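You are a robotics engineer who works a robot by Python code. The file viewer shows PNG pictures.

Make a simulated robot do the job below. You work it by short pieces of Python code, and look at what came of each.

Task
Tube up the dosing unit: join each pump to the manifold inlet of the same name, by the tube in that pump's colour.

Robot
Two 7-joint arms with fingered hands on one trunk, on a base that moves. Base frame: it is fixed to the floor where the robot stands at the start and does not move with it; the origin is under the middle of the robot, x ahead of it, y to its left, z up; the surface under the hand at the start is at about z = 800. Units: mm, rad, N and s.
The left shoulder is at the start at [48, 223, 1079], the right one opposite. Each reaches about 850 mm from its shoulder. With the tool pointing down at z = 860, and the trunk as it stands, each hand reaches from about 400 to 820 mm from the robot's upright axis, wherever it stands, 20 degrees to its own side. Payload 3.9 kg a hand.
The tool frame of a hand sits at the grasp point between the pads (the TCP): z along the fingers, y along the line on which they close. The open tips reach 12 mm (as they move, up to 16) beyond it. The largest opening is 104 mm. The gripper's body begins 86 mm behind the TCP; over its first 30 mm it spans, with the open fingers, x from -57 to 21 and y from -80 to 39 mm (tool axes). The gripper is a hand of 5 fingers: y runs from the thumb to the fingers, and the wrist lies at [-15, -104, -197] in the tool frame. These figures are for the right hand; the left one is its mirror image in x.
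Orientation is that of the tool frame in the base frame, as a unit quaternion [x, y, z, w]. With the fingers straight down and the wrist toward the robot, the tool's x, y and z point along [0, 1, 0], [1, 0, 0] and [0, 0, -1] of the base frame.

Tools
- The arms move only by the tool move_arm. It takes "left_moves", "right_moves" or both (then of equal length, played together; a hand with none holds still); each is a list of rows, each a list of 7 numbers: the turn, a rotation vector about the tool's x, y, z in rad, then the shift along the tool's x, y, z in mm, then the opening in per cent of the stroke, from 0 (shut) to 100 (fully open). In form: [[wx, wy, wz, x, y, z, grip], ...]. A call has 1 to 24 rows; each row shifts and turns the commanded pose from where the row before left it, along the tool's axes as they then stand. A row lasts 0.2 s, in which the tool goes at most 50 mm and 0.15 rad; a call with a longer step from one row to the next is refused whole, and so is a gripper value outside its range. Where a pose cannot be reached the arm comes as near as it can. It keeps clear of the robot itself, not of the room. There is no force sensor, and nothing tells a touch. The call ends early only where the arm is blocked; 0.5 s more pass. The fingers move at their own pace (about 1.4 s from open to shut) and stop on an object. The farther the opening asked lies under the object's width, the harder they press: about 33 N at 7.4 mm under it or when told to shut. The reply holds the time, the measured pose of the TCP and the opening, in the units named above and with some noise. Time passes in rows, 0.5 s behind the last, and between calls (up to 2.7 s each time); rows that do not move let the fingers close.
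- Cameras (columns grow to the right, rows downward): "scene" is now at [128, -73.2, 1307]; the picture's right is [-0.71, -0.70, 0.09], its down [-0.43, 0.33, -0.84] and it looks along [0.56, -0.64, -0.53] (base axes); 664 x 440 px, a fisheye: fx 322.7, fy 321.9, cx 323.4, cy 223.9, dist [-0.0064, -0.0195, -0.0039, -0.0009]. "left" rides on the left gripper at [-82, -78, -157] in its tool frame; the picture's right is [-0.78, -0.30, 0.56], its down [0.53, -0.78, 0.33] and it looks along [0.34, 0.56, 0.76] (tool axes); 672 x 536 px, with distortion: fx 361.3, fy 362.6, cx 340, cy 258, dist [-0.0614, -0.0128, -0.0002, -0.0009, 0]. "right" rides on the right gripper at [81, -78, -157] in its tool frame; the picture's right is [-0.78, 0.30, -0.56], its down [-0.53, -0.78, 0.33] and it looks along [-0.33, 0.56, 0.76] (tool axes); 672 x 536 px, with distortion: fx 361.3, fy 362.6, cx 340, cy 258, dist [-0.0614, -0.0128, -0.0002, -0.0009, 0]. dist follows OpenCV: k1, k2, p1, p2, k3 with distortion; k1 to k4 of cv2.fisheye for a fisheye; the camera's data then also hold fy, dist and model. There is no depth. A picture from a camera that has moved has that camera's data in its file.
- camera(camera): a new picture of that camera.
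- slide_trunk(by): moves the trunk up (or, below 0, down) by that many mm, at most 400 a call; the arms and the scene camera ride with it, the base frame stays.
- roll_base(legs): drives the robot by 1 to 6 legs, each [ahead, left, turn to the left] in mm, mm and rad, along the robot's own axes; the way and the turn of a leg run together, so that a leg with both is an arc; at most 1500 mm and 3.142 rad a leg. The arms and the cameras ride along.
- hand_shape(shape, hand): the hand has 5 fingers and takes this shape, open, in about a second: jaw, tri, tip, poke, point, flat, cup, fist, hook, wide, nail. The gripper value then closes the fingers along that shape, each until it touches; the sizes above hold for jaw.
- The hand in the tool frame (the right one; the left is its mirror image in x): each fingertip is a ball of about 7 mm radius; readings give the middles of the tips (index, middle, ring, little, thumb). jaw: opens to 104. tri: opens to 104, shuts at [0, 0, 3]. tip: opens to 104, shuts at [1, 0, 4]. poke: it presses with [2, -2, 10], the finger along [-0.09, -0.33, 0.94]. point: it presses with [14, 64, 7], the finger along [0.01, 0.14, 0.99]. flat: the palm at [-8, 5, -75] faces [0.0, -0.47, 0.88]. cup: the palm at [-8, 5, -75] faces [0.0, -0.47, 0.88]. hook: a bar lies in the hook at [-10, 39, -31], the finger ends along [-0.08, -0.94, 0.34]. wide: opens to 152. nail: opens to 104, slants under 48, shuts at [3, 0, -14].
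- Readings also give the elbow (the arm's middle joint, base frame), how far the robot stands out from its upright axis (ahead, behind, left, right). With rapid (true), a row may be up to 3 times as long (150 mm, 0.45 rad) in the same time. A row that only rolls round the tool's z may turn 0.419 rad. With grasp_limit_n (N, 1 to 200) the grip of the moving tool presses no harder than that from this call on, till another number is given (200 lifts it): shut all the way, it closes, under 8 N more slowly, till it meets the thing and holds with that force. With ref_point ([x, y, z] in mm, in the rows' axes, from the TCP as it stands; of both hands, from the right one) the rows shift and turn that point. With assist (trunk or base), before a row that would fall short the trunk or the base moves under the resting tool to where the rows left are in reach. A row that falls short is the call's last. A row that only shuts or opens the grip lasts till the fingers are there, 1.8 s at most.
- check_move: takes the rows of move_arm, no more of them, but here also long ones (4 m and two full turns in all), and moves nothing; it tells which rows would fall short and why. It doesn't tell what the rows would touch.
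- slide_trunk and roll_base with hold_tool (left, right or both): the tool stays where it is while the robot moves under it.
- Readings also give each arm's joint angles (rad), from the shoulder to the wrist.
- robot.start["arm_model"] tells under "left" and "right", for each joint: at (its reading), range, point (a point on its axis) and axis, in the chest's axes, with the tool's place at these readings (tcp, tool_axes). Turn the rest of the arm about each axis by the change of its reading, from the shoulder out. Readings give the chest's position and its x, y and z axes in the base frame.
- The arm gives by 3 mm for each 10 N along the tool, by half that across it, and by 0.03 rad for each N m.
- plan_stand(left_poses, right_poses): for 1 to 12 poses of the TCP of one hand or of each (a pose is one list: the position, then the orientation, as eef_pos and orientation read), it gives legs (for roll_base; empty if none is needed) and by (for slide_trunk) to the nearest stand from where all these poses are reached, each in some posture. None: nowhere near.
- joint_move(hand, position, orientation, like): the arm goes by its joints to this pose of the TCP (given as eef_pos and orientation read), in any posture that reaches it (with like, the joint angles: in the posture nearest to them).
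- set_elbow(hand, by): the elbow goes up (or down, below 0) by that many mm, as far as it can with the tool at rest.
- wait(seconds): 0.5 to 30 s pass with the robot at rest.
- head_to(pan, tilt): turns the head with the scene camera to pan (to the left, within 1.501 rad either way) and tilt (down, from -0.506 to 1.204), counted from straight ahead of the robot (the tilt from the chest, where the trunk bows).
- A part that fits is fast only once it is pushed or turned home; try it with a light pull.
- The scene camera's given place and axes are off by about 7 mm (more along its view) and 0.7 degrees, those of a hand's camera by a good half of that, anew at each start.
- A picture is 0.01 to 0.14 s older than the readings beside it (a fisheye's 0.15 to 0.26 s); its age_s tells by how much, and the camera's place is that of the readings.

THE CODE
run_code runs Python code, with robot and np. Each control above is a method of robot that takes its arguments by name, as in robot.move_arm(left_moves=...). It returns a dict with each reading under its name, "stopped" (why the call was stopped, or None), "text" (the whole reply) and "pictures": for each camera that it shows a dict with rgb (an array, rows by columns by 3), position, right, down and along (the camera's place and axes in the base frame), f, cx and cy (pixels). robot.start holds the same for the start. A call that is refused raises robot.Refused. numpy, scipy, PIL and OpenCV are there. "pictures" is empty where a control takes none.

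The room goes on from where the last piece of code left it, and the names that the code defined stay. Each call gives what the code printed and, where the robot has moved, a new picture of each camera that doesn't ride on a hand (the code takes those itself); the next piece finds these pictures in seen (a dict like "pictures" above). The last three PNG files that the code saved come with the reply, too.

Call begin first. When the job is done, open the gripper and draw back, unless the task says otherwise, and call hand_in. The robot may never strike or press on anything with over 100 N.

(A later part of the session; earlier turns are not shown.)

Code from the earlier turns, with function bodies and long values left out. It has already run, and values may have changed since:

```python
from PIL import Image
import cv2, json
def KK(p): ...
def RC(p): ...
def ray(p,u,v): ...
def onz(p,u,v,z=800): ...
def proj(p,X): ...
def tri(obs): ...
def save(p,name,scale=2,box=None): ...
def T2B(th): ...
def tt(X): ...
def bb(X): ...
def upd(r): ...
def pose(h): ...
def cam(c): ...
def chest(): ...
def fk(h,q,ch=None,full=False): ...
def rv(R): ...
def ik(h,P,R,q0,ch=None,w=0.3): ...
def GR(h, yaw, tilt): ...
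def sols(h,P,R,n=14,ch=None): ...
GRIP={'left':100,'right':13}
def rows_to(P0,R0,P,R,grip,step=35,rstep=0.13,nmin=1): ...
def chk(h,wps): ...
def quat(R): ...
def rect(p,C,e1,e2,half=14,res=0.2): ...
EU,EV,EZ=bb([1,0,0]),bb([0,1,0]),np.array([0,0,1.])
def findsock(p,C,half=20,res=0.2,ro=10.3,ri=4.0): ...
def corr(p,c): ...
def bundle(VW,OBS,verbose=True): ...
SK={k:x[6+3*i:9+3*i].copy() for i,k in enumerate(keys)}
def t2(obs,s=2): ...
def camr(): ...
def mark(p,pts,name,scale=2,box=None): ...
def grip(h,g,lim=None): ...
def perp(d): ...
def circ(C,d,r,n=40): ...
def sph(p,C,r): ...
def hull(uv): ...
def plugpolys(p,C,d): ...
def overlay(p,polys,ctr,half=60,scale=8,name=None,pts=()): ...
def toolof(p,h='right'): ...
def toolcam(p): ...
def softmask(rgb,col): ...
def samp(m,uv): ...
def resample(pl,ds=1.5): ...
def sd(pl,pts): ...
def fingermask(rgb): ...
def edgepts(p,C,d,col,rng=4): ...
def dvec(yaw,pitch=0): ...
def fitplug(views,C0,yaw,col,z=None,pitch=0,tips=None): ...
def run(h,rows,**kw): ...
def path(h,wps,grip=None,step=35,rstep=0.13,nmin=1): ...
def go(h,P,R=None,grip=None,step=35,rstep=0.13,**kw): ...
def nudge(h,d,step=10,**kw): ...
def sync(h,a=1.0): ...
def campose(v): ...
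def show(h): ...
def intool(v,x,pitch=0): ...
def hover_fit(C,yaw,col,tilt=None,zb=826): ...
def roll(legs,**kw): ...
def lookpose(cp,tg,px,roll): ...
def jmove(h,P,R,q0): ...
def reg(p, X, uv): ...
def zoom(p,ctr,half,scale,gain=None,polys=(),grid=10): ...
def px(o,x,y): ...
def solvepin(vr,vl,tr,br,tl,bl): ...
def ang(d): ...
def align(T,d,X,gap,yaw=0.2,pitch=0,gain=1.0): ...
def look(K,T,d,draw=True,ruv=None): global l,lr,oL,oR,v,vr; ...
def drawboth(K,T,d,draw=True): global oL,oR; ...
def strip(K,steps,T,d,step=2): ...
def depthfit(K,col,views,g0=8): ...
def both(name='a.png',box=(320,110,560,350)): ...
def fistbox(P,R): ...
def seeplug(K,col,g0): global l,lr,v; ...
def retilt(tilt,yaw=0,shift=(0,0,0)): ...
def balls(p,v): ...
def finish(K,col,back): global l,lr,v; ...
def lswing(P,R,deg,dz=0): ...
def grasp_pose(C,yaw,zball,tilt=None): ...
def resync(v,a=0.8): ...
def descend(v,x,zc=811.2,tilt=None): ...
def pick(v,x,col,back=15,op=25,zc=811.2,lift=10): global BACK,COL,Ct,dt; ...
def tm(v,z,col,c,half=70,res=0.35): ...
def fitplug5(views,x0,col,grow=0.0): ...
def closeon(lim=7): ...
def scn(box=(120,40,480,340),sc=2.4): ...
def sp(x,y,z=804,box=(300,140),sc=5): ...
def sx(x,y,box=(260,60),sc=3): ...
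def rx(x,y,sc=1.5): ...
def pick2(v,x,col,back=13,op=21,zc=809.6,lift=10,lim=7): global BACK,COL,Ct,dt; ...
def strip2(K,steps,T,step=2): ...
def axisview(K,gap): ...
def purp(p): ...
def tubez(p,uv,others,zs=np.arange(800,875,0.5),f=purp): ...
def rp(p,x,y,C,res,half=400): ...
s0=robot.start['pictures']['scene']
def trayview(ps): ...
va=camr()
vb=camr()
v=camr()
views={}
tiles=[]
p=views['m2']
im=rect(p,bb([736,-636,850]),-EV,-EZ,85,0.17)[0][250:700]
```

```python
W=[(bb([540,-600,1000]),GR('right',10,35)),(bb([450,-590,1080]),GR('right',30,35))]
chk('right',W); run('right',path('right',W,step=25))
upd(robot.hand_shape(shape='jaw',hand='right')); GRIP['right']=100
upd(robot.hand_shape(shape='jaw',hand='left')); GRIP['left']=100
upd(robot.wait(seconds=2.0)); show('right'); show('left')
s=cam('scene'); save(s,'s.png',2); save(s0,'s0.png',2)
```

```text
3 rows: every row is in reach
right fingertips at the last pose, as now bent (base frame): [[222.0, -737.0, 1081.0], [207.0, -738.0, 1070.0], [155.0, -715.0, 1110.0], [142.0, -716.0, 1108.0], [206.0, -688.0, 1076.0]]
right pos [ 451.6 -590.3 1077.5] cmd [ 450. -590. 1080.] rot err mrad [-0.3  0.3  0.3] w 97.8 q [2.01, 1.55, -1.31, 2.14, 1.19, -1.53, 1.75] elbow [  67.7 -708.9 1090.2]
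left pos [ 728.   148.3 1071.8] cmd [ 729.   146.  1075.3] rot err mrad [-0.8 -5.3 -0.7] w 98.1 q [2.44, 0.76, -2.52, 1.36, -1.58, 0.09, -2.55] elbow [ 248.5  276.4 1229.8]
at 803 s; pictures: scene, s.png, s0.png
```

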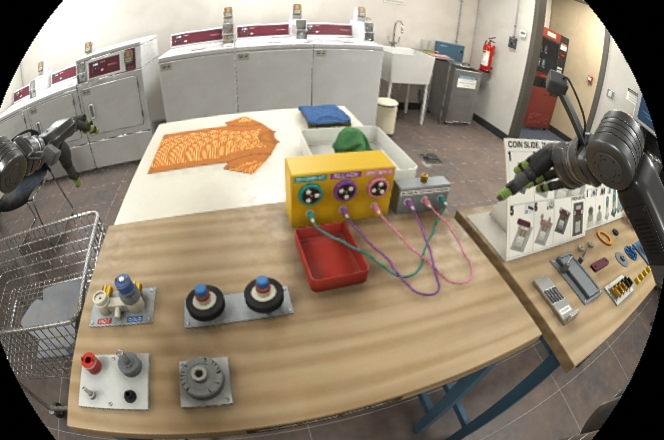

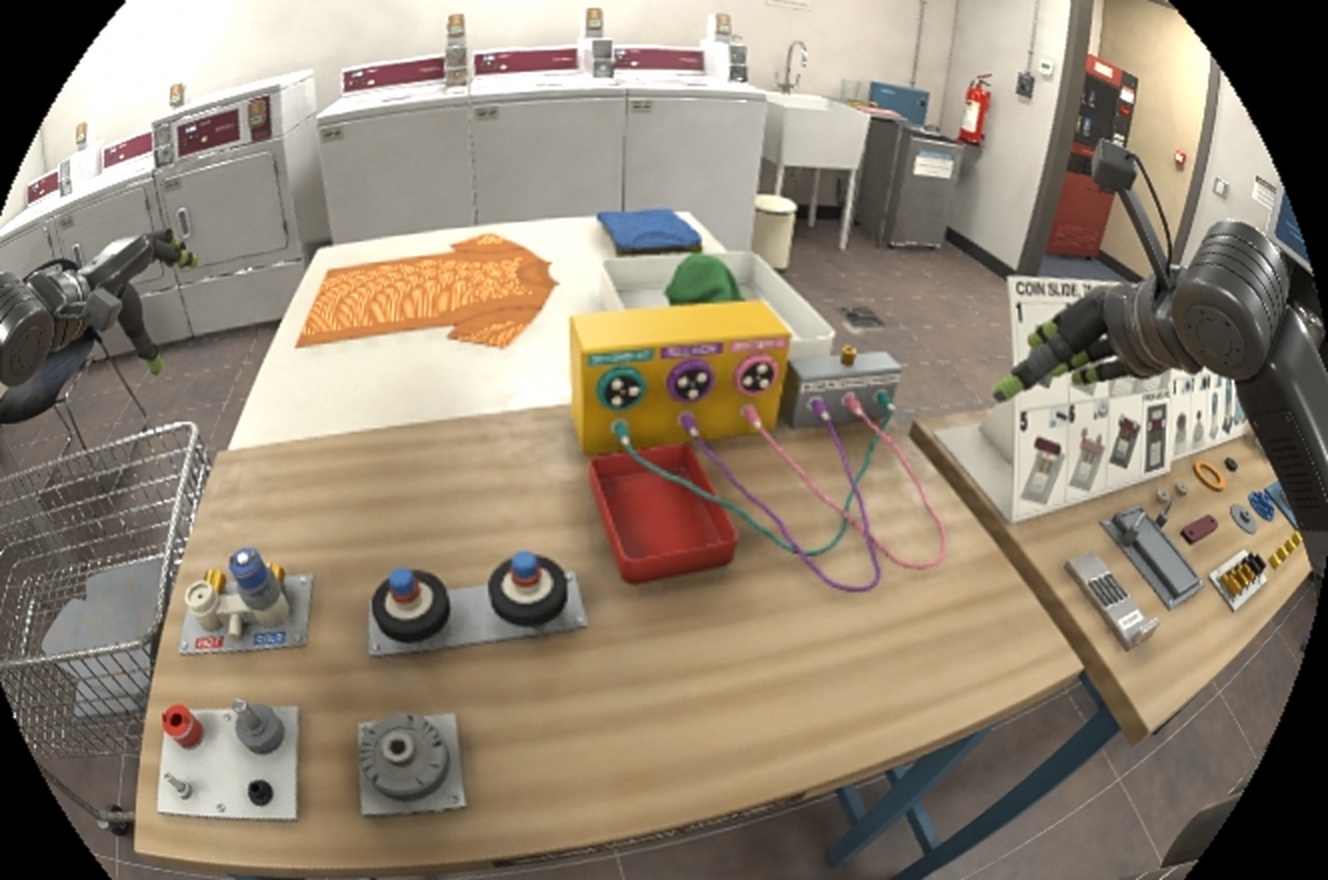

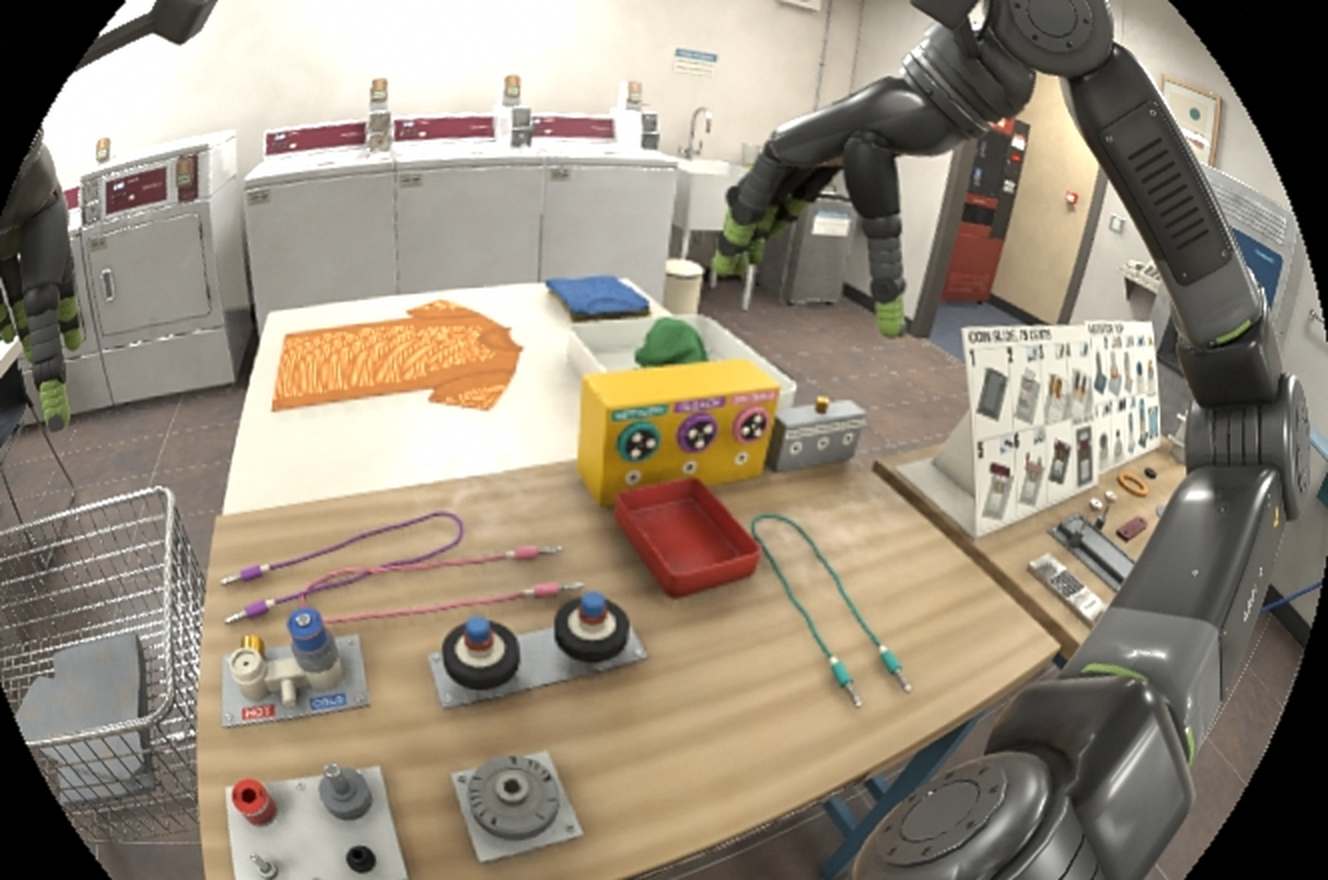

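Request:
hand_in()

```text
Handed in.
```

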